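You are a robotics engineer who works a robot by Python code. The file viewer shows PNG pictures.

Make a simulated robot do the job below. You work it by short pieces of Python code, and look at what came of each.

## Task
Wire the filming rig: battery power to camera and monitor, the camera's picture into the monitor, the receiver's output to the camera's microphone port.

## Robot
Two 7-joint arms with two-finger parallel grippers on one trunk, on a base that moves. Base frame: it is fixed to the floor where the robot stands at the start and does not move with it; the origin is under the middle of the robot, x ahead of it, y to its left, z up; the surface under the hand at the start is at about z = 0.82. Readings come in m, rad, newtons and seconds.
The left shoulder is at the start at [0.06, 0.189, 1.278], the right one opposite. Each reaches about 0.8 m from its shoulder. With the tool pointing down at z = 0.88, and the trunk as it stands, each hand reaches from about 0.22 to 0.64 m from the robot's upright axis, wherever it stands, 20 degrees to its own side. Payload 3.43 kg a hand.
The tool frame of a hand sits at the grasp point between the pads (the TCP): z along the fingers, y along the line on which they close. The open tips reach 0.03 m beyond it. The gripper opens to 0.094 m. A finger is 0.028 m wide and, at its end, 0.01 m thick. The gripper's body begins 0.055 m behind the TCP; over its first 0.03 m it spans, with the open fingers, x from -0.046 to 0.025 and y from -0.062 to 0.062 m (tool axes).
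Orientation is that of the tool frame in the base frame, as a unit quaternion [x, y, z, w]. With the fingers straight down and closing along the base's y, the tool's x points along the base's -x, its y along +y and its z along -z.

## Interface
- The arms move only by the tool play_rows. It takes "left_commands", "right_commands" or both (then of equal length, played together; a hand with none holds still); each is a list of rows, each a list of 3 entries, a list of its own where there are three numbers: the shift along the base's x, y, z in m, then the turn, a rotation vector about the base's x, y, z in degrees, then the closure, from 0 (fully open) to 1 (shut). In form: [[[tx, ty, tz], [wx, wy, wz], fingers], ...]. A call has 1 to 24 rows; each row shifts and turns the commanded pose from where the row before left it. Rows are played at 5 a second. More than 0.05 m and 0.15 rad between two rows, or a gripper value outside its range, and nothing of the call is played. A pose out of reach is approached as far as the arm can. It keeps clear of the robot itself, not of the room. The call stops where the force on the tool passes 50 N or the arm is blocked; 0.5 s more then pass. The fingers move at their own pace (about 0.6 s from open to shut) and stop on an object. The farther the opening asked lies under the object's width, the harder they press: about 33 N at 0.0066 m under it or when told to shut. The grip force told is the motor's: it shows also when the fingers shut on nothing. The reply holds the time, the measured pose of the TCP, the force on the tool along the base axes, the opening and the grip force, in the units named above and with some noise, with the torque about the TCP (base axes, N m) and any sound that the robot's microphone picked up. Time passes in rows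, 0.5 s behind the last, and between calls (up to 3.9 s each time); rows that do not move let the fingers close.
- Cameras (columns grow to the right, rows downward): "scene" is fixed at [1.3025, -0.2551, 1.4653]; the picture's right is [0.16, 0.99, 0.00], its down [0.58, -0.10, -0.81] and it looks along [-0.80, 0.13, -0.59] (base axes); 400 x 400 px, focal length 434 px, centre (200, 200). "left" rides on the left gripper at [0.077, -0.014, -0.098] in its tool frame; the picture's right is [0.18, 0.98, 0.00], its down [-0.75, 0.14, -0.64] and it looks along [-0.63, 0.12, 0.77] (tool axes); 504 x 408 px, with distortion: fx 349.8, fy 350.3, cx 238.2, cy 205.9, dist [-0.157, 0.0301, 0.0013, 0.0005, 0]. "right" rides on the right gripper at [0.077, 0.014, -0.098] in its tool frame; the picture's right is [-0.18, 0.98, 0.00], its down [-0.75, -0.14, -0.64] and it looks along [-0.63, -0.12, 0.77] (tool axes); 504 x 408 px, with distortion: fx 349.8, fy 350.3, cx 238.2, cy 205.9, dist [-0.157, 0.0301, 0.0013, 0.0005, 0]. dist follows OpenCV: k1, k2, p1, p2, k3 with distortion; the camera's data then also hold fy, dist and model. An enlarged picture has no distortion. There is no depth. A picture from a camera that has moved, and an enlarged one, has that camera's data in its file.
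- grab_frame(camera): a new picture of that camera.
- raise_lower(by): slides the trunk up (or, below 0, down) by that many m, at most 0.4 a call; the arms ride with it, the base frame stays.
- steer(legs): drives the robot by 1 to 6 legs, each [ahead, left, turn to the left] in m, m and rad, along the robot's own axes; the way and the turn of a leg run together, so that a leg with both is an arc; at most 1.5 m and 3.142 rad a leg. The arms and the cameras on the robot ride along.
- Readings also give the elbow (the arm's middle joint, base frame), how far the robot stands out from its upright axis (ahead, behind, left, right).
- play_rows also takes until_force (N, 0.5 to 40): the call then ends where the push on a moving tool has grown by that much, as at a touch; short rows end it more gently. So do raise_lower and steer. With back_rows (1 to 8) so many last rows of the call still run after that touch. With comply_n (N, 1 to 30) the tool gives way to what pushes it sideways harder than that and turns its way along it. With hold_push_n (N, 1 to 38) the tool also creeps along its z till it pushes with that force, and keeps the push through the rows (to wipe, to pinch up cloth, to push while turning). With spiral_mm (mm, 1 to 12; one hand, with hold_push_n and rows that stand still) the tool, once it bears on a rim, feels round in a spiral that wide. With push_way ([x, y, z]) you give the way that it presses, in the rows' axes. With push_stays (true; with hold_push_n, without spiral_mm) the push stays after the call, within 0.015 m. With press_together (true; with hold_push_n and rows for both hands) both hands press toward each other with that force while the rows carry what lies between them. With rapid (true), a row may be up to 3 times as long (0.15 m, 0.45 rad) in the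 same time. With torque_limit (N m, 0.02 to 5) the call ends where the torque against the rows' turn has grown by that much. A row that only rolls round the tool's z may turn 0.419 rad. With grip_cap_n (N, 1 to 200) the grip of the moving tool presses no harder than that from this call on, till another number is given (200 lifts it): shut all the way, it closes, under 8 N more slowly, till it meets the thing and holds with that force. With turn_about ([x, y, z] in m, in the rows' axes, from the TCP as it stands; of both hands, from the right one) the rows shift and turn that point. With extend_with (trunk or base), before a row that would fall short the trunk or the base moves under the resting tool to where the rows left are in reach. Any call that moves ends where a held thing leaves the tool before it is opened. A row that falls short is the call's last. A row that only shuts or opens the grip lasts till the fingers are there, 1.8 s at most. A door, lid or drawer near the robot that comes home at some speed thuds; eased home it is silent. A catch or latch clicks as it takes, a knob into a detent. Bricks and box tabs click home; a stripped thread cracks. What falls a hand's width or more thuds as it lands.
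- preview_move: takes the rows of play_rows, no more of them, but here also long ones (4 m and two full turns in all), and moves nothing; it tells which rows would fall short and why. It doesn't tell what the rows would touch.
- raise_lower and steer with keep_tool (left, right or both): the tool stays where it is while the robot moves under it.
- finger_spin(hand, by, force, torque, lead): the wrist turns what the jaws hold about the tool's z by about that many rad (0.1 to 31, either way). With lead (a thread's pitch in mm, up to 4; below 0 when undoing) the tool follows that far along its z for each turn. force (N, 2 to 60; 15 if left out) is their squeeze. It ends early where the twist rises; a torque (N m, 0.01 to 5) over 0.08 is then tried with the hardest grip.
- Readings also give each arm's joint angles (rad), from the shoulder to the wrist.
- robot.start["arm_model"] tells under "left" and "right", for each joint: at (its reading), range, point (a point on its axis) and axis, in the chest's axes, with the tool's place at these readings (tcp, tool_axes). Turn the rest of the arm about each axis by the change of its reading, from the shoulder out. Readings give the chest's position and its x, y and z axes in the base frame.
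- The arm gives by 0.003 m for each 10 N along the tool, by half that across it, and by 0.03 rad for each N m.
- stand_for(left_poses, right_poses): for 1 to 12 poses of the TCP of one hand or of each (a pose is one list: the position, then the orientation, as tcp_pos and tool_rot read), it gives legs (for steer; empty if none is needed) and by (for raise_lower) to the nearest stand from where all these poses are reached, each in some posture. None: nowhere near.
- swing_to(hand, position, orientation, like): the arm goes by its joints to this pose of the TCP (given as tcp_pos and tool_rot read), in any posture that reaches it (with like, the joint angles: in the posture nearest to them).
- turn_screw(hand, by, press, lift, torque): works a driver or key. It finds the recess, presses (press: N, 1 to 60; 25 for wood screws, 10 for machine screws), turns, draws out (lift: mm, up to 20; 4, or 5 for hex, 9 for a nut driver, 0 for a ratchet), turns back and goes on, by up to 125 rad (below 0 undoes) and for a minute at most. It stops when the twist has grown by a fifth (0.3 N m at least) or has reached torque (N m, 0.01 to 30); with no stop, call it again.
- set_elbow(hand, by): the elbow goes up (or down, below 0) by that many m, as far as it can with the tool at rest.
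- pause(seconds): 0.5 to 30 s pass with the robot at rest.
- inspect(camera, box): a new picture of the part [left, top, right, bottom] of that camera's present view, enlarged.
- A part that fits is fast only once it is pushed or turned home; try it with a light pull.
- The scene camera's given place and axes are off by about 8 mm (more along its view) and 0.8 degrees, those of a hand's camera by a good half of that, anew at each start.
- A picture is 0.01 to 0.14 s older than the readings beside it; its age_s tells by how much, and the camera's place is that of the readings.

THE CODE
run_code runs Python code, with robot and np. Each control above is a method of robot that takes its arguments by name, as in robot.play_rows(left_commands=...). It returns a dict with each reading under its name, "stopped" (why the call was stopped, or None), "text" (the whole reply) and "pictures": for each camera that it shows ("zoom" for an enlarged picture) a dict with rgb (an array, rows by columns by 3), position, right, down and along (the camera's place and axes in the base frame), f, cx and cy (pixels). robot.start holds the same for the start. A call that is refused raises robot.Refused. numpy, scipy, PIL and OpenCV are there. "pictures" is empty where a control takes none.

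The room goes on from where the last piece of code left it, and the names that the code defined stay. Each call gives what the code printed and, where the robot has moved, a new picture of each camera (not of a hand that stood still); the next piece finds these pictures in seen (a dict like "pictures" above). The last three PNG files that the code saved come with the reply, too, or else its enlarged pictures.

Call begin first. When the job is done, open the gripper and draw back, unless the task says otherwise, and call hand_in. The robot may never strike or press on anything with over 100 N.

Request:
begin()

```text
The code runs in /workdir/runs/start0.
time_s: 0.0
left_tcp_pos: [0.3349, 0.1014, 1.1809]
left_tool_rot: [0.0, 1.0, -0.001, 0.0]
left_force: [-0.9, -0.3, -0.4]
left_ft_torque: [0.01, 0.04, 0.01]
left_finger_gap: 0.0941
left_grip_force: 0.0
left_joint angles: [-0.307, 0.04, 0.295, 2.131, 0.002, 0.677, 0.305]
left_elbow: [0.1418, 0.1597, 1.5759]
right_tcp_pos: [0.3556, -0.2103, 1.1832]
right_tool_rot: [0.0, 1.0, 0.001, 0.001]
right_force: [0.6, -0.4, -0.6]
right_ft_torque: [-0.01, -0.01, 0.0]
right_finger_gap: 0.0943
right_grip_force: 0.0
right_joint angles: [0.075, 0.021, 0.351, 2.061, 0.002, 0.709, -0.075]
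right_elbow: [0.1549, -0.1953, 1.5708]
trunk travel left (down, up): [-0.85, 0.14]
robot x, y, heading: [0.0026, 0.0001, 0.002]
stands out: [0.402, 0.23, 0.271, 0.273]
chest position: [0.0017, -0.0008, 1.2768]
chest axes: [[1.0, 0.0, -0.0009], [0.0, 1.0, 0.0003], [0.0009, -0.0003, 1.0]]
at 0 s; pictures: scene, right, left
```

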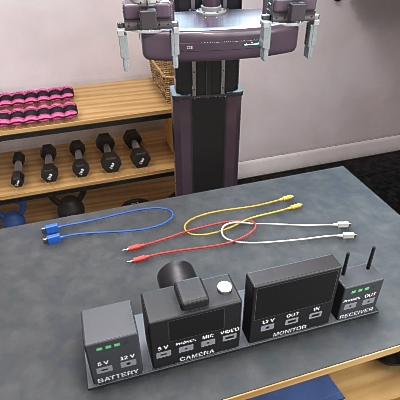

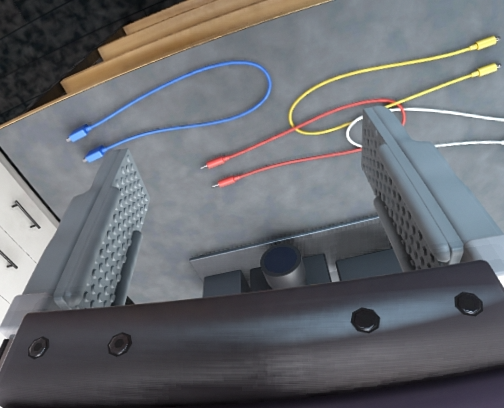

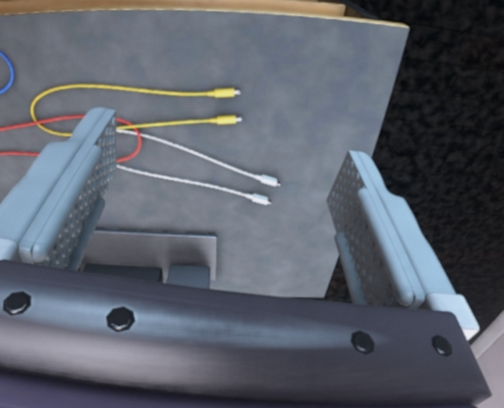

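```python
from PIL import Image
import cv2, json
print(robot.start.keys())
print(robot.start['arm_model'])
def sv(p,name):
    Image.fromarray(p['rgb']).save(name)
a=robot.inspect(camera='scene',box=[75,290,175,390]); sv(a['pictures']['zoom'],'a.png')
print({k:v for k,v in a['pictures']['zoom'].items() if k!='rgb'},a['pictures']['zoom']['rgb'].shape, a['text'])
b=robot.inspect(camera='scene',box=[150,280,250,380]); sv(b['pictures']['zoom'],'b.png')
c=robot.inspect(camera='scene',box=[250,240,390,380]); sv(c['pictures']['zoom'],'c.png')
```

```text
dict_keys(['stopped', 'text', 'time_s', 'left_tcp_pos', 'left_tool_rot', 'left_force', 'left_ft_torque', 'left_finger_gap', 'left_grip_force', 'left_joint angles', 'left_elbow', 'right_tcp_pos', 'right_tool_rot', 'right_force', 'right_ft_torque', 'right_finger_gap', 'right_grip_force', 'right_joint angles', 'right_elbow', 'trunk travel left (down, up)', 'robot x, y, heading', 'stands out', 'chest position', 'chest axes', 'pictures', 'arm_model'])
{'left': {'at': [-0.30718, 0.03944, 0.29426, 2.13035, 0.00122, 0.67632, 0.30578], 'range': [[-2.25147, 2.25147], [-0.31416, 2.70526], [-0.45379, 1.65806], [0.03491, 2.56563], [-2.86234, 2.86234], [-2.00713, 0.95993], [-3.00197, 3.00197]], 'point': [[0.0589, 0.1891, -0.0996], [0.0589, 0.1892, 0.0004], [0.0647, 0.1873, 0.159], [0.1453, 0.1617, 0.2978], [0.2229, 0.1371, 0.2522], [0.3329, 0.1022, 0.109], [0.333, 0.1021, 0.039]], 'axis': [[-0.0009, 0.0003, 1.0], [0.3024, 0.9532, 0.0], [0.3024, 0.9532, 0.0], [0.3024, 0.9532, 0.0], [-0.5983, 0.1898, 0.7785], [0.3014, 0.9535, -0.0008], [-0.0018, 0.0014, 1.0]], 'slides': [False, False, False, False, False, False, False], 'tcp': [0.3333, 0.1019, -0.096], 'tool_axes': [[-1.0, 0.0003, -0.0018], [0.0003, 1.0, -0.0014], [0.0018, -0.0014, -1.0]]}, 'right':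 {'at': [0.07435, 0.02007, 0.35133, 2.06141, 0.00105, 0.70878, -0.07592], 'range': [[-2.25147, 2.25147], [-0.31416, 2.70526], [-0.45379, 1.65806], [0.03491, 2.56563], [-2.86234, 2.86234], [-2.00713, 0.95993], [-3.00197, 3.00197]], 'point': [[0.0589, -0.1885, -0.0995], [0.0589, -0.1885, 0.0005], [0.0619, -0.1887, 0.1592], [0.1515, -0.1953, 0.2947], [0.2339, -0.2015, 0.2516], [0.3535, -0.2104, 0.1121], [0.3535, -0.2104, 0.0421]], 'axis': [[0.0009, -0.0003, -1.0], [0.0743, 0.9972, -0.0002], [0.0743, 0.9972, -0.0002], [0.0743, 0.9972, -0.0002], [0.6498, -0.0486, -0.7585], [0.0751, 0.9972, 0.0005], [0.0011, 0.0004, -1.0]], 'slides': [False, False, False, False, False, False, False], 'tcp': [0.3537, -0.2103, -0.0929], 'tool_axes': [[-1.0, -0.0006, -0.0011], [-0.0006, 1.0, 0.0004], [0.0011, 0.0004, -1.0]]}}
{'position': array([ 1.3025, -0.2551,  1.4653]), 'right': array([0.1626, 0.9867, 0.    ]), 'down': array([ 0.579 , -0.0954, -0.8097]), 'along': array([-0.7989,  0.1317, -0.5868]), 'f': 1737.4, 'cx': 500.0, 'cy': -360.0, 'age_s': 0.113} (400, 400, 3) 4.00 times; it has an f, cx and cy of its own
at 0 s; pictures: a.png, b.png, c.png
```

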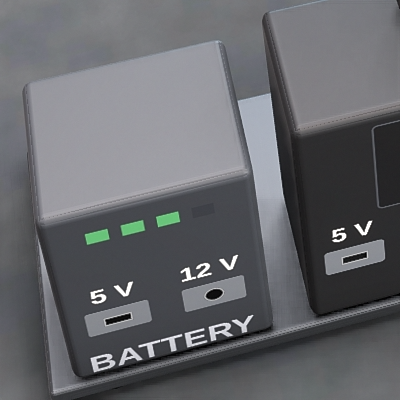

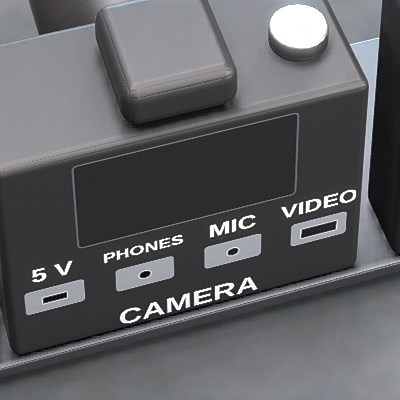

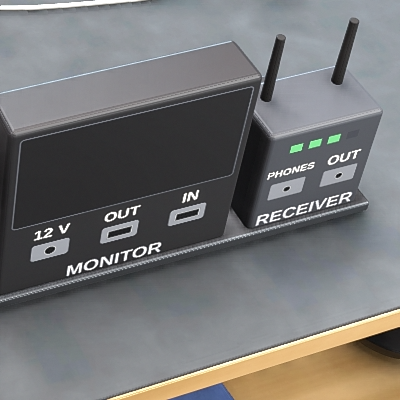

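```python
def zoom(cam,box,name=None):
    a=robot.inspect(camera=cam,box=box)['pictures']['zoom']
    if name: sv(a,name)
    return a
ims=[zoom('scene',[30,205,90,265]),zoom('scene',[110,225,170,285]),zoom('scene',[260,175,320,235]),zoom('scene',[310,200,370,260])]
def tile(ims,name,cols=2):
    arr=[i['rgb'] if isinstance(i,dict) else i for i in ims]
    h=max(a.shape[0] for a in arr); w=max(a.shape[1] for a in arr)
    rows=(len(arr)+cols-1)//cols
    out=np.zeros((rows*h,cols*w,3),np.uint8)
    for k,a in enumerate(arr):
        out[(k//cols)*h:(k//cols)*h+a.shape[0],(k%cols)*w:(k%cols)*w+a.shape[1]]=a
    Image.fromarray(out).save(name)
tile(ims,'a.png')
ims=[zoom('right',[50,110,140,180]),zoom('right',[180,140,270,210]),zoom('left',[190,70,280,140]),zoom('left',[225,155,300,220])]
tile(ims,'b.png')
for k,p in robot.start['pictures'].items(): print(k,{k:v for k,v in p.items() if k!='rgb'})
```

```text
scene {'position': array([ 1.3025, -0.2551,  1.4653]), 'right': array([0.1626, 0.9867, 0.    ]), 'down': array([ 0.579 , -0.0954, -0.8097]), 'along': array([-0.7989,  0.1317, -0.5868]), 'f': 434.4, 'cx': 200.0, 'cy': 200.0, 'age_s': 0.113}
right {'position': array([ 0.2781, -0.1975,  1.2828]), 'right': array([ 1.832e-01,  9.831e-01, -3.000e-04]), 'down': array([ 0.7544, -0.1404,  0.6412]), 'along': array([ 0.6303, -0.1176, -0.7674]), 'f': 349.8, 'cx': 238.2, 'cy': 205.9, 'fy': 350.3, 'dist': array([-0.157 ,  0.0301,  0.0013,  0.0005,  0.    ]), 'model': 'radial', 'age_s': 0.113}
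left {'position': array([0.2591, 0.0876, 1.2779]), 'right': array([-0.184 ,  0.983 , -0.0011]), 'down': array([0.7532, 0.1418, 0.6423]), 'along': array([ 0.6315,  0.1173, -0.7664]), 'f': 349.8, 'cx': 238.2, 'cy': 205.9, 'fy': 350.3, 'dist': array([-0.157 ,  0.0301,  0.0013,  0.0005,  0.    ]), 'model': 'radial', 'age_s': 0.083}
at 0 s; pictures: a.png, b.png
```

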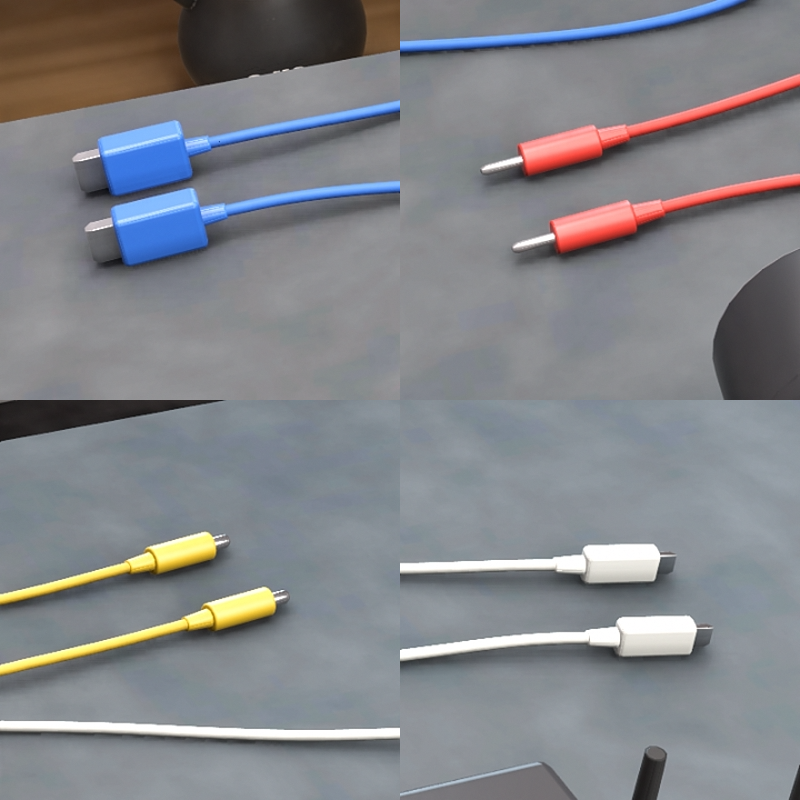

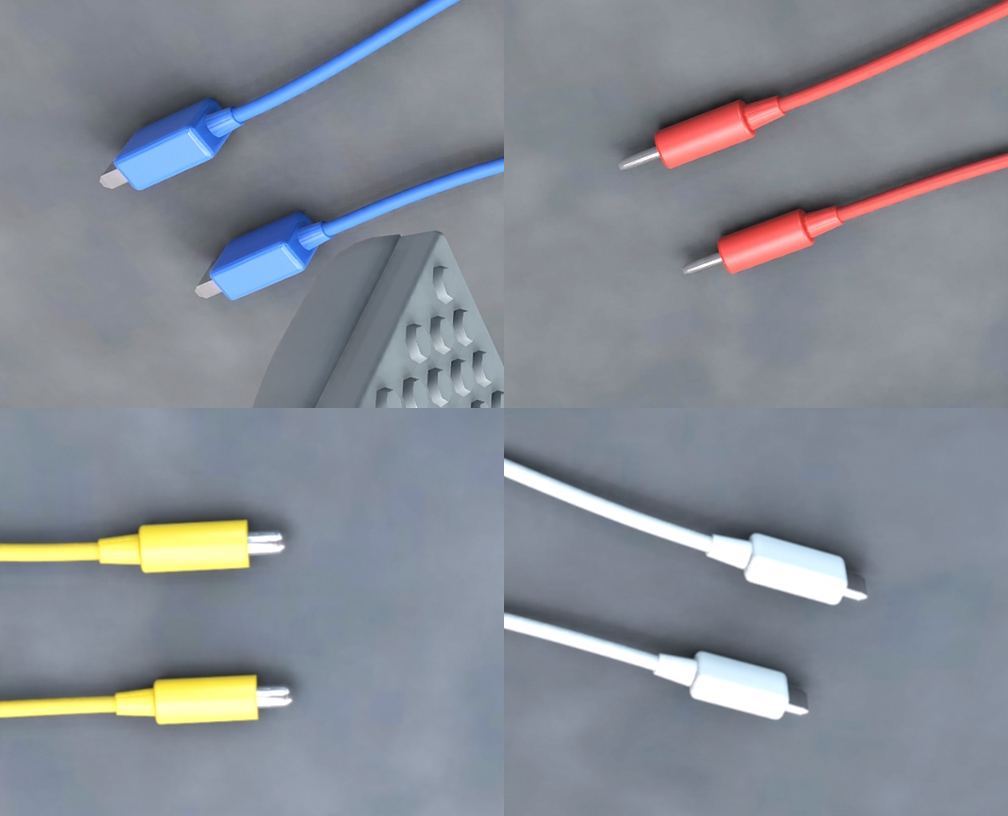

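```python
from scipy.spatial.transform import Rotation as Rot
np.set_printoptions(precision=4,suppress=True,linewidth=160)
def camR(p):
    R=np.stack([p['right'],p['down'],p['along']],1)
    u,s,vt=np.linalg.svd(R); return u@vt
def Kof(p):
    return np.array([[p['f'],0,p['cx']],[0,p.get('fy',p['f']),p['cy']],[0,0,1.]])
def ray(p,uv):
    d=p.get('dist',np.zeros(5))
    n=cv2.undistortPointsIter(np.array([[uv]],float),Kof(p),np.array(d,float),None,None,(3,50,1e-9))[0,0]
    v=camR(p)@np.array([n[0],n[1],1.]); return np.array(p['position'],float),v/np.linalg.norm(v)
def onz(p,uv,z):
    o,v=ray(p,uv); return o+v*(z-o[2])/v[2]
def onplane(p,uv,p0,n):
    o,v=ray(p,uv); return o+v*((np.array(p0)-o)@n)/(v@n)
def proj(p,X):
    X=np.atleast_2d(X); Y=(X-p['position'])@camR(p)
    uv,_=cv2.projectPoints(Y.astype(float),np.zeros(3),np.zeros(3),Kof(p),np.array(p.get('dist',np.zeros(5)),float))
    return uv[:,0]
def tri(obs):
    A=np.zeros((3,3));b=np.zeros(3)
    rs=[ray(p,uv) for p,uv in obs]
    for o,v in rs:
        M=np.eye(3)-np.outer(v,v);A+=M;b+=M@o
    X=np.linalg.solve(A,b)
    return X,[round(float(np.linalg.norm(np.cross(X-o,v))),4) for o,v in rs]
P0=robot.start['pictures']; S=P0['scene']
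print('blue1',tri([(S,(47,229)),(P0['right'],(78,135))]))
print('red1',tri([(S,(134,247)),(P0['right'],(216,163))]))
print('yel1',tri([(S,(287,198)),(P0['right'],(485,43)),(P0['left'],(225,93))]))
print('wh2',tri([(S,(348,235)),(P0['left'],(259,199))]))
for n,uv in dict(bl=(88,389),br=(381,310),tabnear1=(0,229),tabnear2=(341,167),tabfar1=(262,393),tabfar2=(400,345),tabright=(399,215)).items():
    print(n,onz(S,uv,0.82))
print('left: table corner',onz(P0['left'],(408,27),0.82),onz(P0['left'],(325,295),0.82),'plate',onz(P0['left'],(216,236),0.826),onz(P0['right'],(190,260),0.826))
big=[zoom('scene',[0,0,200,200]),zoom('scene',[200,0,400,200]),zoom('scene',[0,200,200,400]),zoom('scene',[200,200,400,400])]
tile(big,'a.png')
tile([zoom('scene',[165,195,265,255]),zoom('right',[280,70,430,170])],'b.png')
```

```text
blue1 (array([ 0.4751, -0.4819,  0.8181]), [0.0023, 0.0023])
red1 (array([ 0.5686, -0.2851,  0.8154]), [0.0025, 0.0025])
yel1 (array([0.4414, 0.1103, 0.8165]), [0.0043, 0.0068, 0.0075])
wh2 (array([0.6159, 0.1934, 0.8221]), [0.0047, 0.0047])
bl [ 0.8978 -0.3679  0.82  ]
br [0.8261 0.1676 0.82  ]
tabnear1 [ 0.4616 -0.5863  0.82  ]
tabnear2 [0.3319 0.309  0.82  ]
tabfar1 [ 0.949  -0.0982  0.82  ]
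tabfar2 [0.9029 0.1621 0.82  ]
tabright [0.5631 0.3541 0.82  ]
left: table corner [0.3055 0.3148 0.82  ] [0.8542 0.3948 0.82  ] plate [0.7091 0.1302 0.826 ] [ 0.7721 -0.3862  0.826 ]
at 0 s; pictures: a.png, b.png
```

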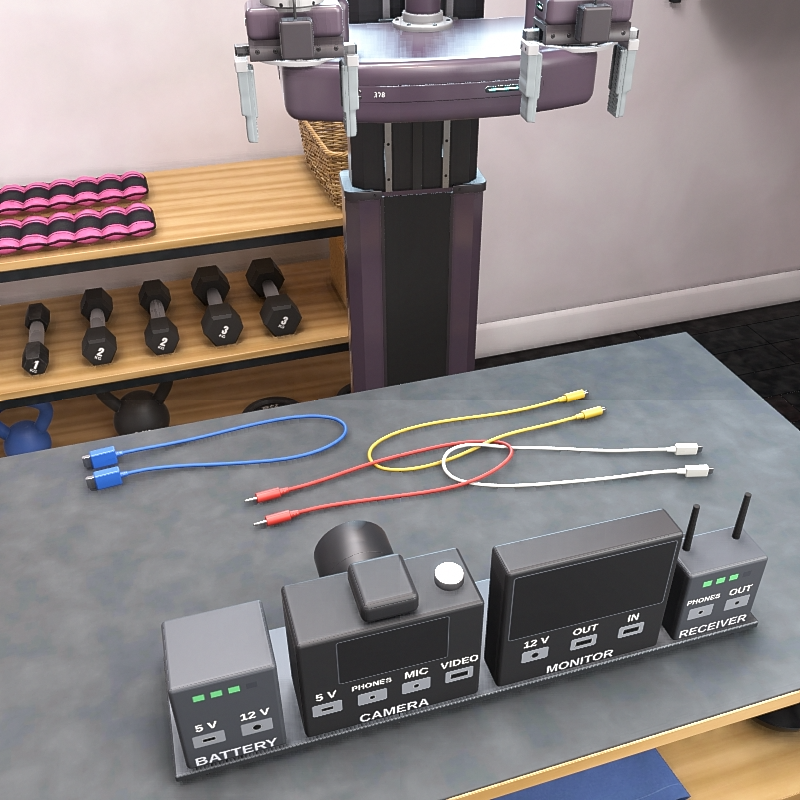

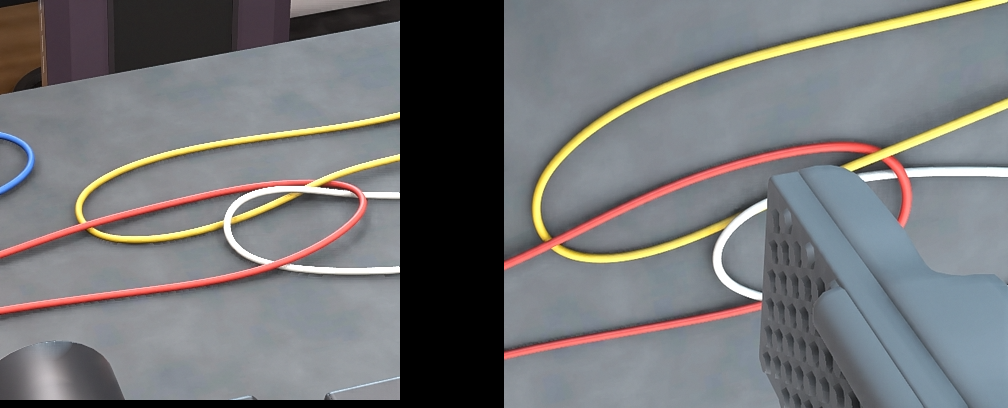

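```python
import time
st=dict(robot.start); grip={'left':0.,'right':0.}
def upd(r):
    for k,v in r.items():
        st[k]=v
    return r
def pose(h): return np.array(st[h+'_tcp_pos'],float),Rot.from_quat(st[h+'_tool_rot'])
R0=Rot.from_quat([0,1,0,0])
def ori(yaw,pitch=0,roll=0):
    # yaw: heading of the tool's -x side; pitch>0: fingers point forward along heading; roll about heading
    return Rot.from_euler('z',yaw,degrees=True)*Rot.from_euler('x',roll,degrees=True)*Rot.from_euler('y',-pitch,degrees=True)*R0
def mkrows(h,p,R,g=None,step=0.03,astep=6.,n=None):
    p0,Ra=pose(h)
    if p is None: p=p0
    if R is None: R=Ra
    d=np.array(p)-p0; w=np.degrees((R*Ra.inv()).as_rotvec())
    if n is None: n=max(1,int(np.ceil(np.linalg.norm(d)/step)),int(np.ceil(np.linalg.norm(w)/astep)))
    if g is None: g=grip[h]
    return [[list(map(float,d/n)),list(map(float,w/n)),float(g)] for _ in range(n)]
def brief(h):
    p,R=pose(h)
    print(h,'p',p,'z',R.as_matrix()[:,2],'x',R.as_matrix()[:,0],'F',st[h+'_force'],'gap',st[h+'_finger_gap'],'gf',st[h+'_grip_force'],'q',np.round(st[h+'_joint angles'],2))
def play(d,**kw):
    n=max(len(v) for v in d.values()); r=None
    for i in range(0,n,24):
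        a={h+'_commands':v[i:i+24] for h,v in d.items()}
        r=upd(robot.play_rows(**a,**kw))
        for h,v in d.items(): grip[h]=v[i:i+24][-1][2]
        if r['stopped']:
            print('STOPPED:',r['stopped']); break
    extra=[l for l in r['text'].split('\n') if l.split(':')[0] not in robot.start and not l.startswith('at ')]
    if extra: print('TXT',extra)
    return r
def move(h,p=None,R=None,g=None,step=0.03,astep=6.,**kw):
    return play({h:mkrows(h,p,R,g,step,astep)},**kw)
def move2(pl,Rl,pr,Rr,step=0.03,astep=6.,**kw):
    n=max(len(mkrows('left',pl,Rl,None,step,astep)),len(mkrows('right',pr,Rr,None,step,astep)))
    return play({'left':mkrows('left',pl,Rl,n=n),'right':mkrows('right',pr,Rr,n=n)},**kw)
def prev(h,p,R):
    r=robot.preview_move(**{h+'_commands':mkrows(h,p,R,step=0.1,astep=15)}); print(r['text']); return r
t=time.time()
r=move2([0.45,0.25,1.28],ori(25,30),[0.45,-0.3,1.28],ori(-25,30))
print(time.time()-t); print(r['text'])
```

```text
TXT ["left joints allow a turn about the tool's z of: [3.665, -2.269]", "right joints allow a turn about the tool's z of: [2.618, -3.316]"]
1.8014607429504395
time_s: 2.9
left_tcp_pos: [0.4501, 0.2513, 1.2797]
left_tool_rot: [-0.209, 0.943, 0.056, 0.253]
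left_force: [-1.1, -0.1, -0.4]
left_ft_torque: [0.02, 0.01, 0.01]
left_finger_gap: 0.0941
left_grip_force: 0.0
left_joint angles: [0.066, -0.054, 0.241, 1.997, -0.393, 0.494, 0.674]
left_elbow: [0.1155, 0.1934, 1.5838]
right_tcp_pos: [0.4483, -0.3005, 1.2805]
right_tool_rot: [0.21, 0.943, -0.055, 0.252]
right_force: [-0.4, 0.3, -0.2]
right_ft_torque: [0.01, 0.0, -0.02]
right_finger_gap: 0.0943
right_grip_force: 0.1
right_joint angles: [0.23, -0.066, 0.293, 1.939, -0.222, 0.471, 0.38]
right_elbow: [0.1192, -0.2036, 1.5809]
left joints allow a turn about the tool's z of: [3.665, -2.269]
right joints allow a turn about the tool's z of: [2.618, -3.316]
trunk travel left (down, up): [-0.85, 0.14]
robot x, y, heading: [0.0026, 0.0001, 0.002]
stands out: [0.498, 0.23, 0.315, 0.364]
chest position: [0.0017, -0.0007, 1.2768]
chest axes: [[1.0, 0.0, -0.0008], [0.0, 1.0, 0.0001], [0.0008, -0.0001, 1.0]]
at 3 s; pictures: scene, right, left
```

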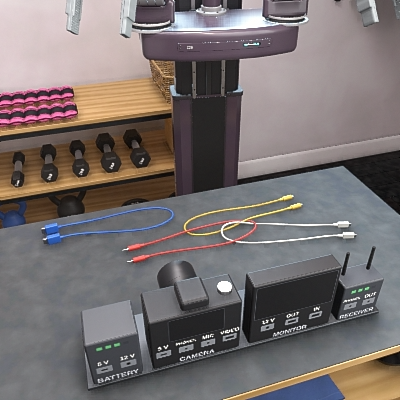

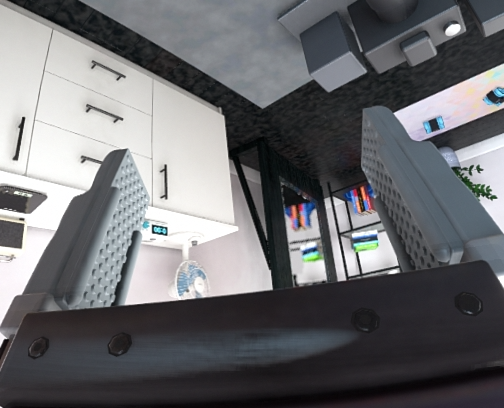

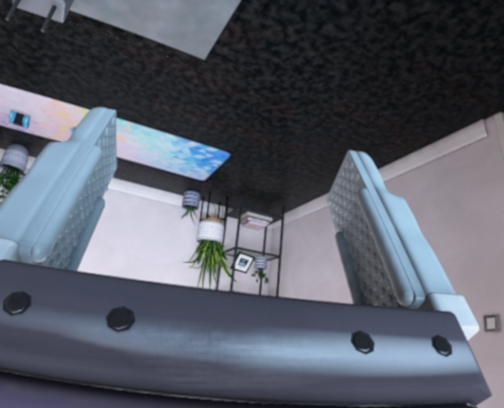

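```python
views=[seen['left'],seen['right'],P0['left'],P0['right']]
r=move2([0.40,0.33,1.28],ori(70,20),[0.5,-0.2,1.28],ori(10,22))
views+= [r['pictures']['left'],r['pictures']['right']]
r=move2([0.25,0.42,1.28],ori(120,15),[0.4,-0.33,1.28],ori(-70,10))
views+= [r['pictures']['left'],r['pictures']['right']]
def ortho(p,xr,yr,z,res):
    xs=np.arange(xr[1],xr[0],-res); ys=np.arange(yr[1],yr[0],-res)
    X,Y=np.meshgrid(xs,ys,indexing='ij'); W=np.stack([X,Y,np.full_like(X,z)],-1).reshape(-1,3)
    C=(W-p['position'])@camR(p)
    ok=(C[:,2]>0.01)&(np.hypot(C[:,0],C[:,1])<1.25*C[:,2])
    uv=np.full((len(W),2),-10.,np.float32)
    if ok.any(): uv[ok]=proj(p,W[ok])
    uv=uv.reshape(len(xs),len(ys),2)
    return cv2.remap(p['rgb'],uv[...,0],uv[...,1],cv2.INTER_LINEAR)
def gridon(im,xr,yr,res,step,lab=True):
    im=im.copy()
    for x in np.arange(np.ceil(xr[0]/step)*step,xr[1],step):
        v=int(round((xr[1]-x)/res)); im[v:v+1,::4]=(0,255,255); cv2.putText(im,'%.2f'%x,(0,v),0,0.35,(0,255,255))
    for y in np.arange(np.ceil(yr[0]/step)*step,yr[1],step):
        u=int(round((yr[1]-y)/res)); im[::4,u:u+1]=(0,255,255); cv2.putText(im,'%.2f'%y,(u,10),0,0.35,(0,255,255))
    return im
xr=(-1.2,3.2);yr=(-2,2.6)
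tile([gridon(ortho(views[i],xr,yr,0,0.01),xr,yr,0.01,0.5) for i in (0,1,4,5,6,7)],'a.png',3)
tile([views[i]['rgb'][::-1,::-1] for i in (4,5,6,7)],'b.png')
```

```text
TXT ["left joints allow a turn about the tool's z of: [4.189, -1.745]", "right joints allow a turn about the tool's z of: [3.316, -2.618]"]
Traceback (most recent call last):
  File "code5", line 4, in <module>
    views+= [r['pictures']['left'],r['pictures']['right']]
             ~~~~~~~~~~~~~^^^^^^^^
KeyError: 'left'
at 6 s; pictures: scene, right, left
```

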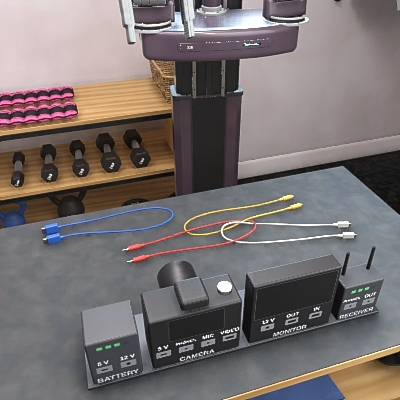

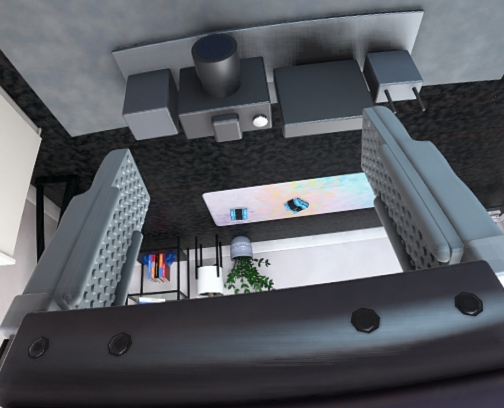

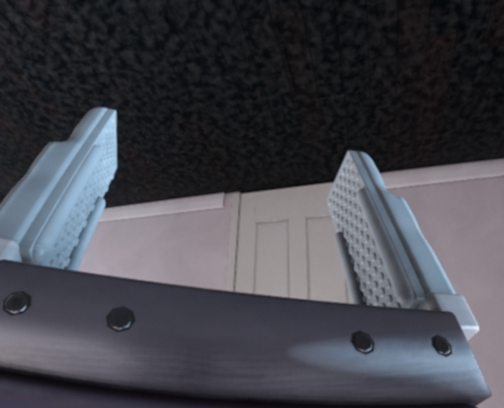

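```python
def grab(c): return robot.grab_frame(camera=c)['pictures'][c]
views+= [seen['left'],seen['right']]
r=move2([0.25,0.42,1.28],ori(120,10),[0.4,-0.33,1.28],ori(-70,5))
views+= [grab('left'),grab('right')]
def ortho(p,xr,yr,z,res):
    xs=np.arange(xr[1],xr[0],-res); ys=np.arange(yr[1],yr[0],-res)
    X,Y=np.meshgrid(xs,ys,indexing='ij'); W=np.stack([X,Y,np.full_like(X,z)],-1).reshape(-1,3)
    C=(W-p['position'])@camR(p)
    ok=(C[:,2]>0.01)&(np.hypot(C[:,0],C[:,1])<1.25*C[:,2])
    uv=np.full((len(W),2),-10.,np.float32)
    if ok.any(): uv[ok]=proj(p,W[ok])
    uv=uv.reshape(len(xs),len(ys),2)
    return cv2.remap(p['rgb'],uv[...,0],uv[...,1],cv2.INTER_LINEAR)
def gridon(im,xr,yr,res,step,lab=True):
    im=im.copy()
    for x in np.arange(np.ceil(xr[0]/step)*step,xr[1],step):
        v=int(round((xr[1]-x)/res)); im[v:v+1,::4]=(0,255,255); cv2.putText(im,'%.2f'%x,(0,v),0,0.35,(0,255,255))
    for y in np.arange(np.ceil(yr[0]/step)*step,yr[1],step):
        u=int(round((yr[1]-y)/res)); im[::4,u:u+1]=(0,255,255); cv2.putText(im,'%.2f'%y,(u,10),0,0.35,(0,255,255))
    return im
xr=(-1.2,3.2);yr=(-2,2.6)
tile([gridon(ortho(views[i],xr,yr,0,0.01),xr,yr,0.01,0.5) for i in (0,1,4,5,6,7)],'a.png',3)
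```

```text
TXT ['left hand out of reach, approached as far as the arm can: row 13 (row 13: joint 6 at its end (1 is at the shoulder); short by 0.008 m and 0.035 rad)', 'right hand out of reach, approached as far as the arm can: row 13 (row 13: joint 6 at its end (1 is at the shoulder); short by 0.012 m and 0.087 rad)', "left joints allow a turn about the tool's z of: [4.363, -1.571]", "right joints allow a turn about the tool's z of: [2.094, -3.665]"]
at 9 s; pictures: scene, right, left, a.png
```

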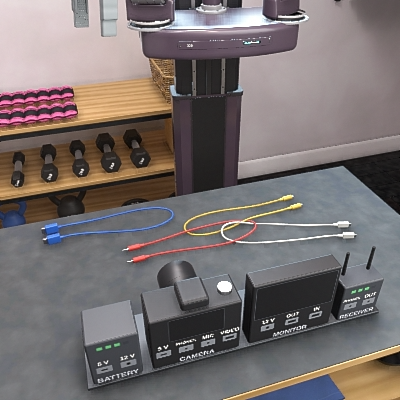

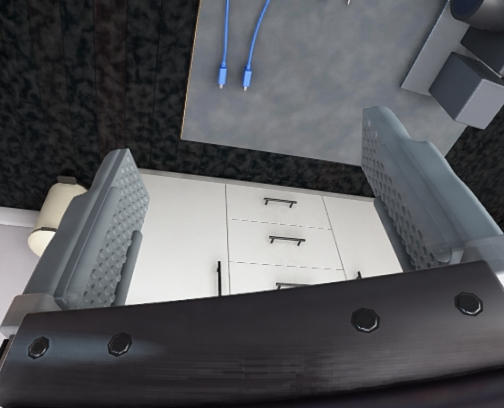

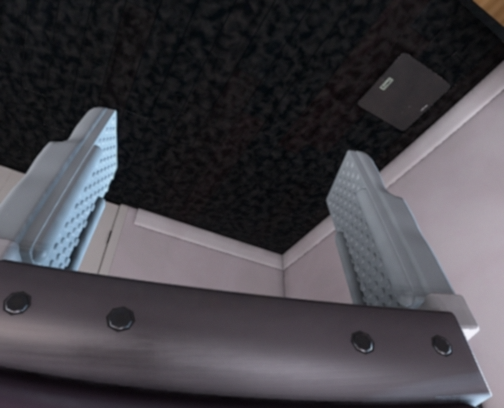

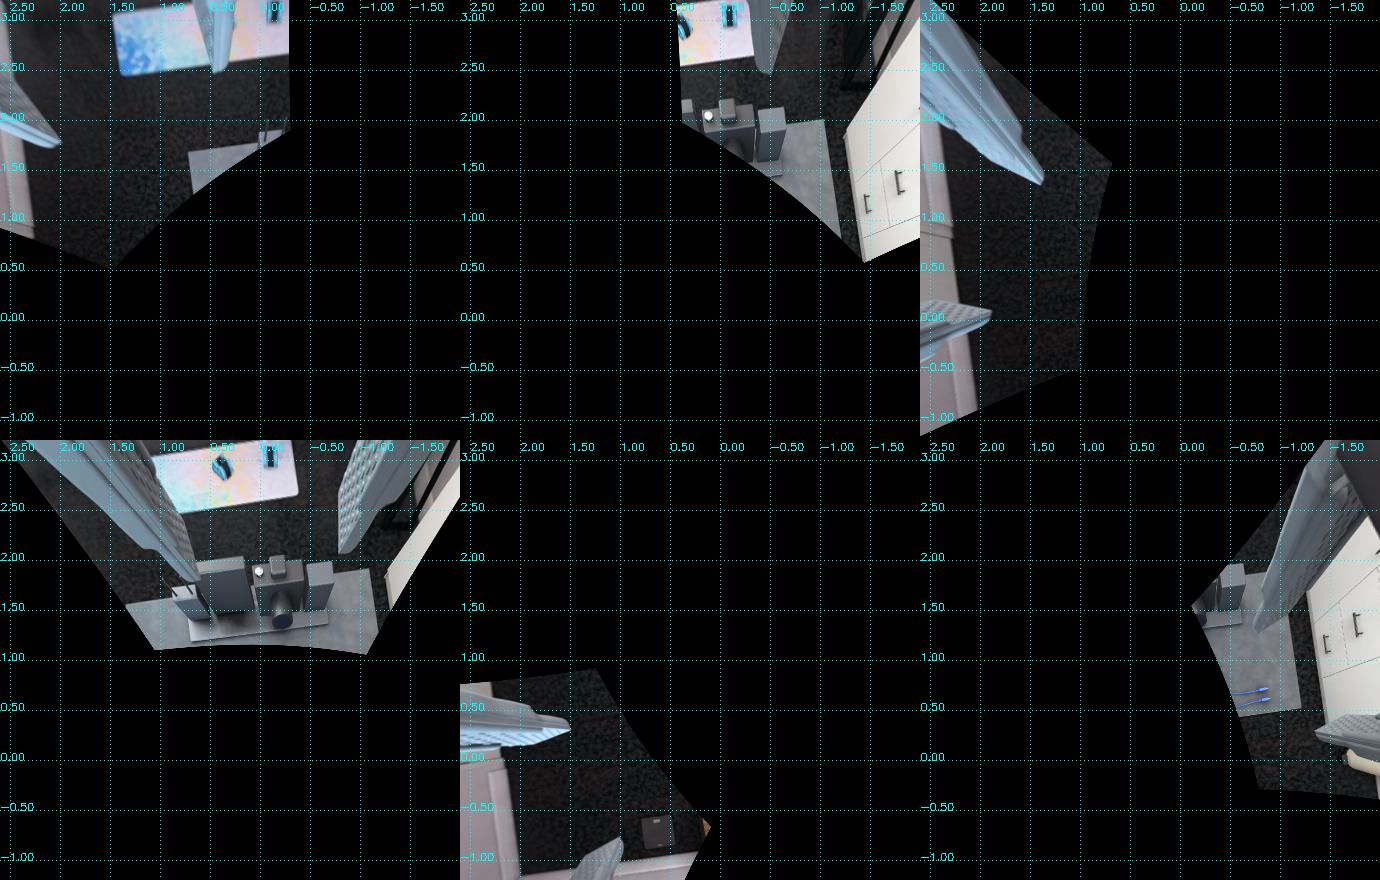

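```python
def up(a,k=2): 
    a=a['rgb'] if isinstance(a,dict) else a
    return cv2.resize(a,None,fx=k,fy=k,interpolation=cv2.INTER_CUBIC)
def zavg(cam,box,n=4):
    zs=[zoom(cam,box) for _ in range(n)]
    z=dict(zs[0]); z['rgb']=np.mean([a['rgb'] for a in zs],0).astype(np.uint8); return z
ims=[zoom('scene',[212,320,246,354]),zoom('scene',[298,297,332,331]),zoom('scene',[87,352,121,386]),zoom('scene',[146,337,180,371]),zoom('scene',[34,217,68,251]),zoom('scene',[326,213,360,247])]
tile(ims,'a.png',3)
print([i['f'] for i in ims])
AM=robot.start['arm_model']
def fk(h,q,allj=False):
    m=AM[h]; T=np.eye(4); pts=[]
    for i in range(7):
        ax=np.array(m['axis'][i]); ax=ax/np.linalg.norm(ax); pt=np.array(m['point'][i])
        pts.append(T[:3,:3]@pt+T[:3,3])
        R=Rot.from_rotvec(ax*(q[i]-m['at'][i])).as_matrix()
        M=np.eye(4); M[:3,:3]=R; M[:3,3]=pt-R@pt; T=T@M
    p=T[:3,:3]@np.array(m['tcp'])+T[:3,3]; R=T[:3,:3]@np.array(m['tool_axes']).T
    return (p,R,pts) if allj else (p,R)
for h in ('left','right'):
    p,R=fk(h,st[h+'_joint angles']); print(p+st['chest position'],pose(h)[0]); print(R-pose(h)[1].as_matrix())
print(st['text'])
```

```text
[5110.0, 5110.0, 5110.0, 5110.0, 5110.0, 5110.0]
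[0.2675 0.4093 1.2815] [0.2674 0.4081 1.2807]
[[ 0.0012  0.0004  0.001 ]
 [ 0.0008 -0.0009  0.0017]
 [-0.0011 -0.0018  0.0002]]
[ 0.4139 -0.3125  1.281 ] [ 0.4151 -0.3122  1.2804]
[[ 0.003   0.0018  0.0001]
 [ 0.0019 -0.003   0.0004]
 [ 0.0004  0.0007 -0.    ]]
time_s: 8.7
left_tcp_pos: [0.2674, 0.4081, 1.2807]
left_tool_rot: [0.837, -0.539, -0.077, -0.057]
left_force: [-0.4, -0.1, -0.3]
left_ft_torque: [0.0, -0.02, -0.02]
left_finger_gap: 0.0941
left_grip_force: 0.1
left_joint angles: [0.691, -0.103, 0.23, 1.99, -0.222, 0.972, 1.428]
left_elbow: [0.0904, 0.2137, 1.5936]
left hand out of reach, approached as far as the arm can: row 13 (row 13: joint 6 at its end (1 is at the shoulder); short by 0.008 m and 0.035 rad)
right_tcp_pos: [0.4151, -0.3122, 1.2804]
right_tool_rot: [0.491, 0.869, -0.018, 0.061]
right_force: [-0.2, 0.0, 0.1]
right_ft_torque: [-0.02, 0.01, 0.01]
right_finger_gap: 0.0943
right_grip_force: 0.1
right_joint angles: [0.304, 0.103, 0.204, 1.756, -0.073, 0.969, 0.766]
right_elbow: [0.1539, -0.2148, 1.5828]
right hand out of reach, approached as far as the arm can: row 13 (row 13: joint 6 at its end (1 is at the shoulder); short by 0.012 m and 0.087 rad)
left joints allow a turn about the tool's z of: [4.363, -1.571]
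right joints allow a turn about the tool's z of: [2.094, -3.665]
trunk travel left (down, up): [-0.85, 0.14]
robot x, y, heading: [0.0026, 0.0001, 0.002]
stands out: [0.476, 0.23, 0.449, 0.357]
chest position: [0.0011, 0.0, 1.282]
chest axes: [[1.0, 0.0, -0.0007], [0.0, 1.0, -0.0001], [0.0007, 0.0001, 1.0]]
at 9 s; pictures: a.png
```

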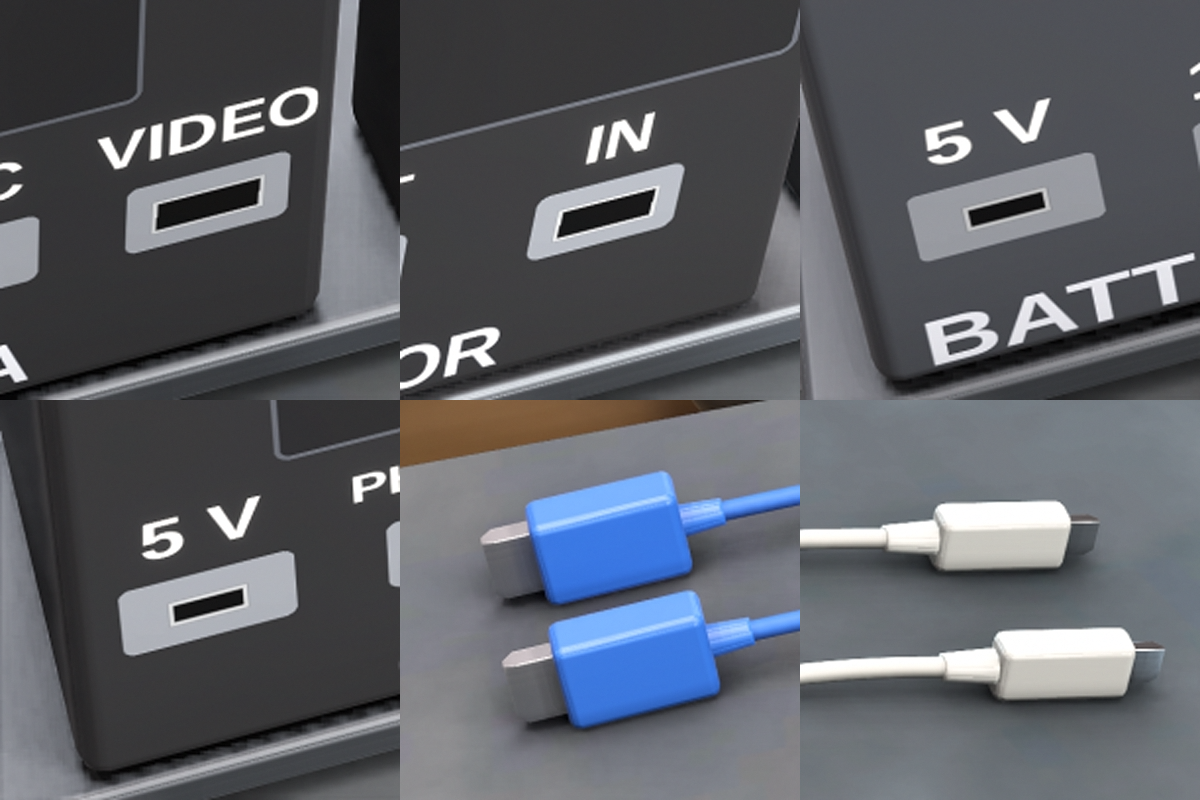

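```python
TH=np.radians(8.2)
U=np.array([np.cos(TH),np.sin(TH),0]); V=np.array([-np.sin(TH),np.cos(TH),0]); Z=np.array([0,0,1.])
def W(u,v,z): return u*U+v*V+z*Z
def T(p): p=np.array(p); return np.array([p@U,p@V,p[2]])
def base(): return np.array(st['robot x, y, heading'],float)
def wrap(a): return (a+np.pi)%(2*np.pi)-np.pi
def goto(u,v,**kw):
    b=base(); d=W(u,v,0)[:2]-b[:2]; c,s=np.cos(b[2]),np.sin(b[2])
    leg=np.array([c*d[0]+s*d[1],-s*d[0]+c*d[1]]); n=int(np.ceil(np.linalg.norm(leg)/1.45))
    r=upd(robot.steer(legs=[[float(leg[0]/n),float(leg[1]/n),0.]]*max(n,1),**kw))
    b=base(); print('base uv',T([b[0],b[1],0])[:2],'hd',np.degrees(wrap(b[2]-TH)).round(1),'stopped',r['stopped'])
    return r
def turn(deg,sign=None):
    a=wrap(np.radians(deg)+TH-base()[2])
    if sign is not None and a*sign<0 and abs(a)>1: a+=sign*2*np.pi
    n=int(np.ceil(abs(a)/3.0))
    r=upd(robot.steer(legs=[[0,0,float(a/n)]]*n))
    b=base(); print('base uv',T([b[0],b[1],0])[:2],'hd',np.degrees(wrap(b[2]-TH)).round(1),'stopped',r['stopped'])
    return r
r=move2([0.33,0.19,1.19],ori(0),[0.33,-0.19,1.19],ori(0))
print(st['stands out'])
t=time.time()
r=goto(-0.05,0.9); print(r['text']); print(time.time()-t)
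```

```text
TXT ["left joints allow a turn about the tool's z of: [2.967, -2.967]", "right joints allow a turn about the tool's z of: [2.967, -2.967]"]
[0.376, 0.23, 0.254, 0.254]
base uv [-0.0581  0.896 ] hd -7.6 stopped None
time_s: 18.8
left_tcp_pos: [0.1416, 1.0683, 1.1908]
left_tool_rot: [-0.004, 1.0, 0.002, 0.002]
left_force: [0.4, -0.1, 0.1]
left_ft_torque: [-0.01, 0.01, 0.0]
left_finger_gap: 0.0941
left_grip_force: 0.1
left_joint angles: [0.002, -0.044, 0.339, 2.171, -0.003, 0.672, -0.002]
left_elbow: [-0.0583, 1.0666, 1.5852]
right_tcp_pos: [0.144, 0.6877, 1.19]
right_tool_rot: [-0.003, 1.0, 0.0, -0.001]
right_force: [0.8, 0.3, 0.3]
right_ft_torque: [0.02, -0.02, 0.01]
right_finger_gap: 0.0943
right_grip_force: 0.1
right_joint angles: [0.003, -0.096, 0.421, 2.126, -0.002, 0.691, 0.003]
right_elbow: [-0.056, 0.6888, 1.5809]
trunk travel left (down, up): [-0.857, 0.133]
robot x, y, heading: [-0.1853, 0.8786, 0.011]
stands out: [0.376, 0.245, 0.254, 0.256]
chest position: [-0.1856, 0.8755, 1.2838]
chest axes: [[0.9999, 0.0106, -0.0008], [-0.0106, 0.9999, 0.001], [0.0008, -0.001, 1.0]]
2.164243459701538
at 19 s; pictures: scene, right, left
```

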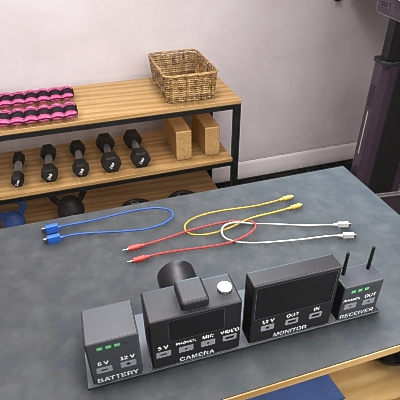

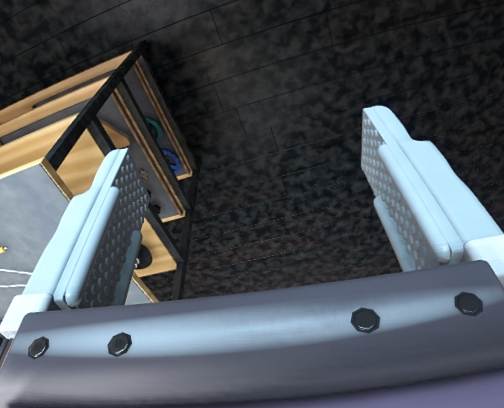

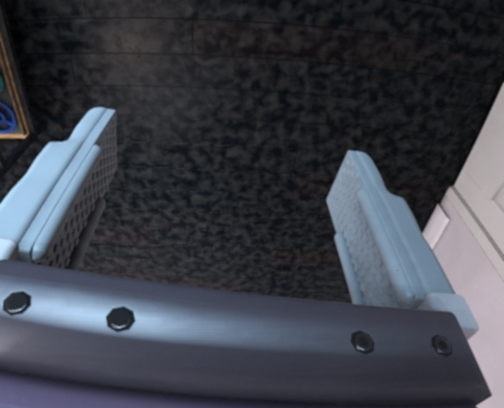

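```python
r=goto(1.45,0.9); r=turn(-90)
xr=(0,3.);yr=(-1.5,1.5)
tile([gridon(ortho(grab(h),xr,yr,0,0.006),xr,yr,0.006,0.5) for h in ('left','right')],'a.png',2)
```

```text
base uv [1.4499 0.914 ] hd -6.7 stopped None
base uv [1.449  0.9123] hd -89.4 stopped None
at 31 s; pictures: scene, right, left, a.png
```

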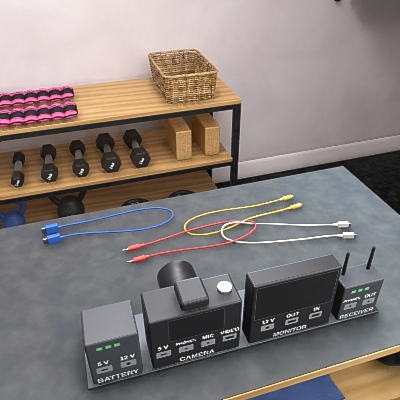

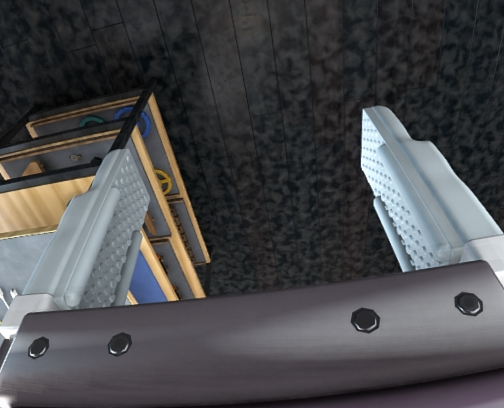

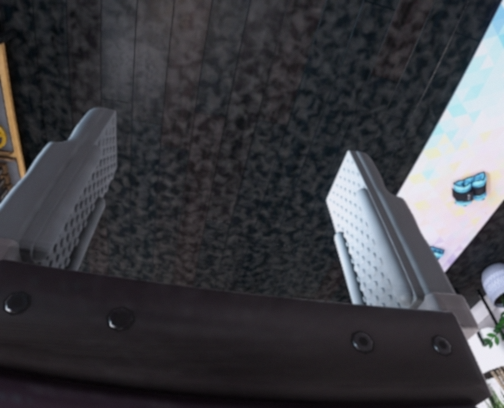

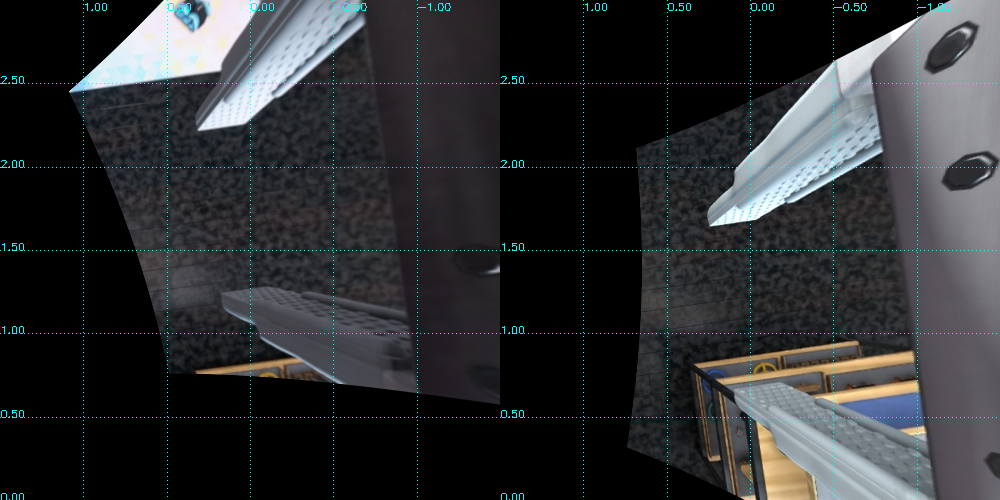

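```python
r=turn(180,-1); r=goto(1.45,-0.22)
print(st['text'])
```

```text
base uv [1.4487 0.9167] hd -179.1 stopped None
base uv [ 1.4424 -0.2222] hd -179.5 stopped None
time_s: 41.0
left_tcp_pos: [1.1655, -0.2469, 1.1897]
left_tool_rot: [0.997, 0.074, -0.001, 0.002]
left_force: [-0.6, 0.0, -0.2]
left_ft_torque: [-0.01, -0.04, -0.03]
left_finger_gap: 0.0941
left_grip_force: 0.1
left_joint angles: [0.002, -0.044, 0.339, 2.171, -0.003, 0.672, -0.002]
left_elbow: [1.3597, -0.2168, 1.5856]
right_tcp_pos: [1.1125, 0.1283, 1.19]
right_tool_rot: [0.997, 0.071, 0.001, 0.0]
right_force: [0.3, 0.4, 0.1]
right_ft_torque: [0.0, 0.01, 0.0]
right_finger_gap: 0.0943
right_grip_force: 0.0
right_joint angles: [0.003, -0.096, 0.421, 2.126, -0.002, 0.691, 0.003]
right_elbow: [1.3103, 0.156, 1.5835]
trunk travel left (down, up): [-0.857, 0.133]
robot x, y, heading: [1.4593, -0.0142, -2.989]
stands out: [0.376, 0.248, 0.264, 0.263]
chest position: [1.4626, -0.0116, 1.2862]
chest axes: [[-0.9889, -0.1483, -0.0004], [0.1483, -0.9889, 0.0008], [-0.0005, 0.0007, 1.0]]
at 41 s; pictures: scene, right, left
```

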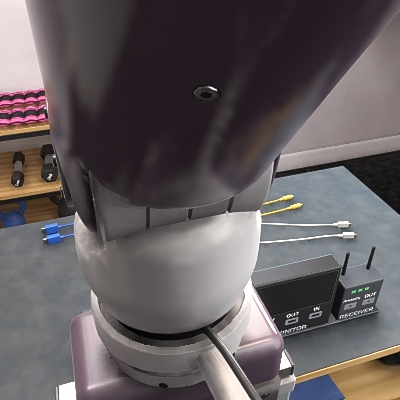

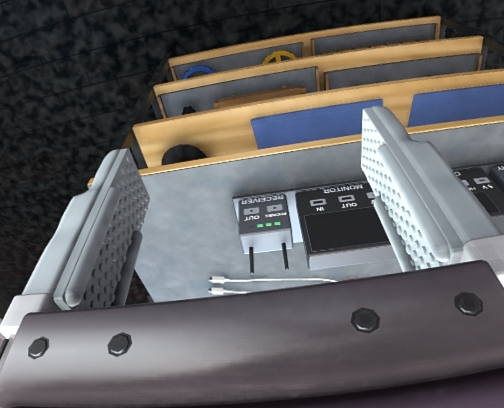

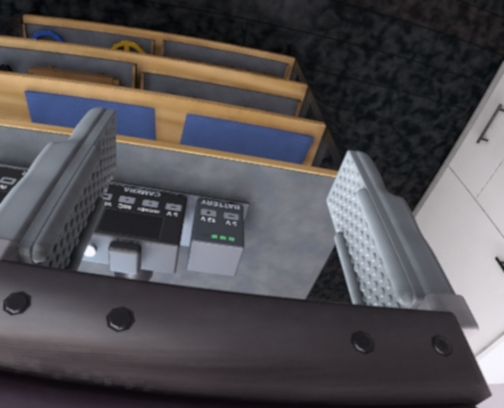

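```python
def oT(yaw,pitch=0,roll=0): return ori(yaw+np.degrees(TH),pitch,roll)
def play(d,**kw):
    n=max(len(v) for v in d.values()); r=None
    for i in range(0,n,24):
        a={h+'_commands':v[i:i+24] for h,v in d.items()}
        r=upd(robot.play_rows(**a,**kw))
        for h,v in d.items(): grip[h]=v[i:i+24][-1][2]
        extra=[l for l in r['text'].split('\n') if l.split(':')[0] not in robot.start and not l.startswith('at ') and 'joints allow' not in l]
        if extra: print('TXT',extra)
        if r['stopped']:
            print('STOPPED:',r['stopped']); break
    return r
def brief(h):
    p,R=pose(h); M=R.as_matrix()
    print(h,'uvz',T(p),'z',T(M[:,2]).round(3),'x',T(M[:,0]).round(3),'F',T(st[h+'_force']).round(1),'gap',st[h+'_finger_gap'],'gf',st[h+'_grip_force'],'q',np.round(st[h+'_joint angles'],2))
r=upd(robot.raise_lower(by=-0.1))
r=move2(W(0.98,-0.38,0.95),oT(180,25),W(0.98,-0.06,0.95),oT(180,25))
brief('left');brief('right')
```

```text
left uvz [ 0.9828 -0.3794  0.9491] z [-0.419 -0.003 -0.908] x [ 0.908 -0.    -0.419] F [ 0.7 -0.8 -0.8] gap 0.0941 gf 0.1 q [-0.1  -0.01  1.3   1.36 -0.56  0.08  0.65]
right uvz [ 0.9812 -0.0593  0.9508] z [-0.421 -0.003 -0.907] x [ 0.907 -0.    -0.421] F [-0.2 -0.4  0.2] gap 0.0943 gf 0.1 q [-0.08 -0.01  1.29  1.37 -0.52  0.07  0.6 ]
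at 45 s; pictures: scene, right, left
```

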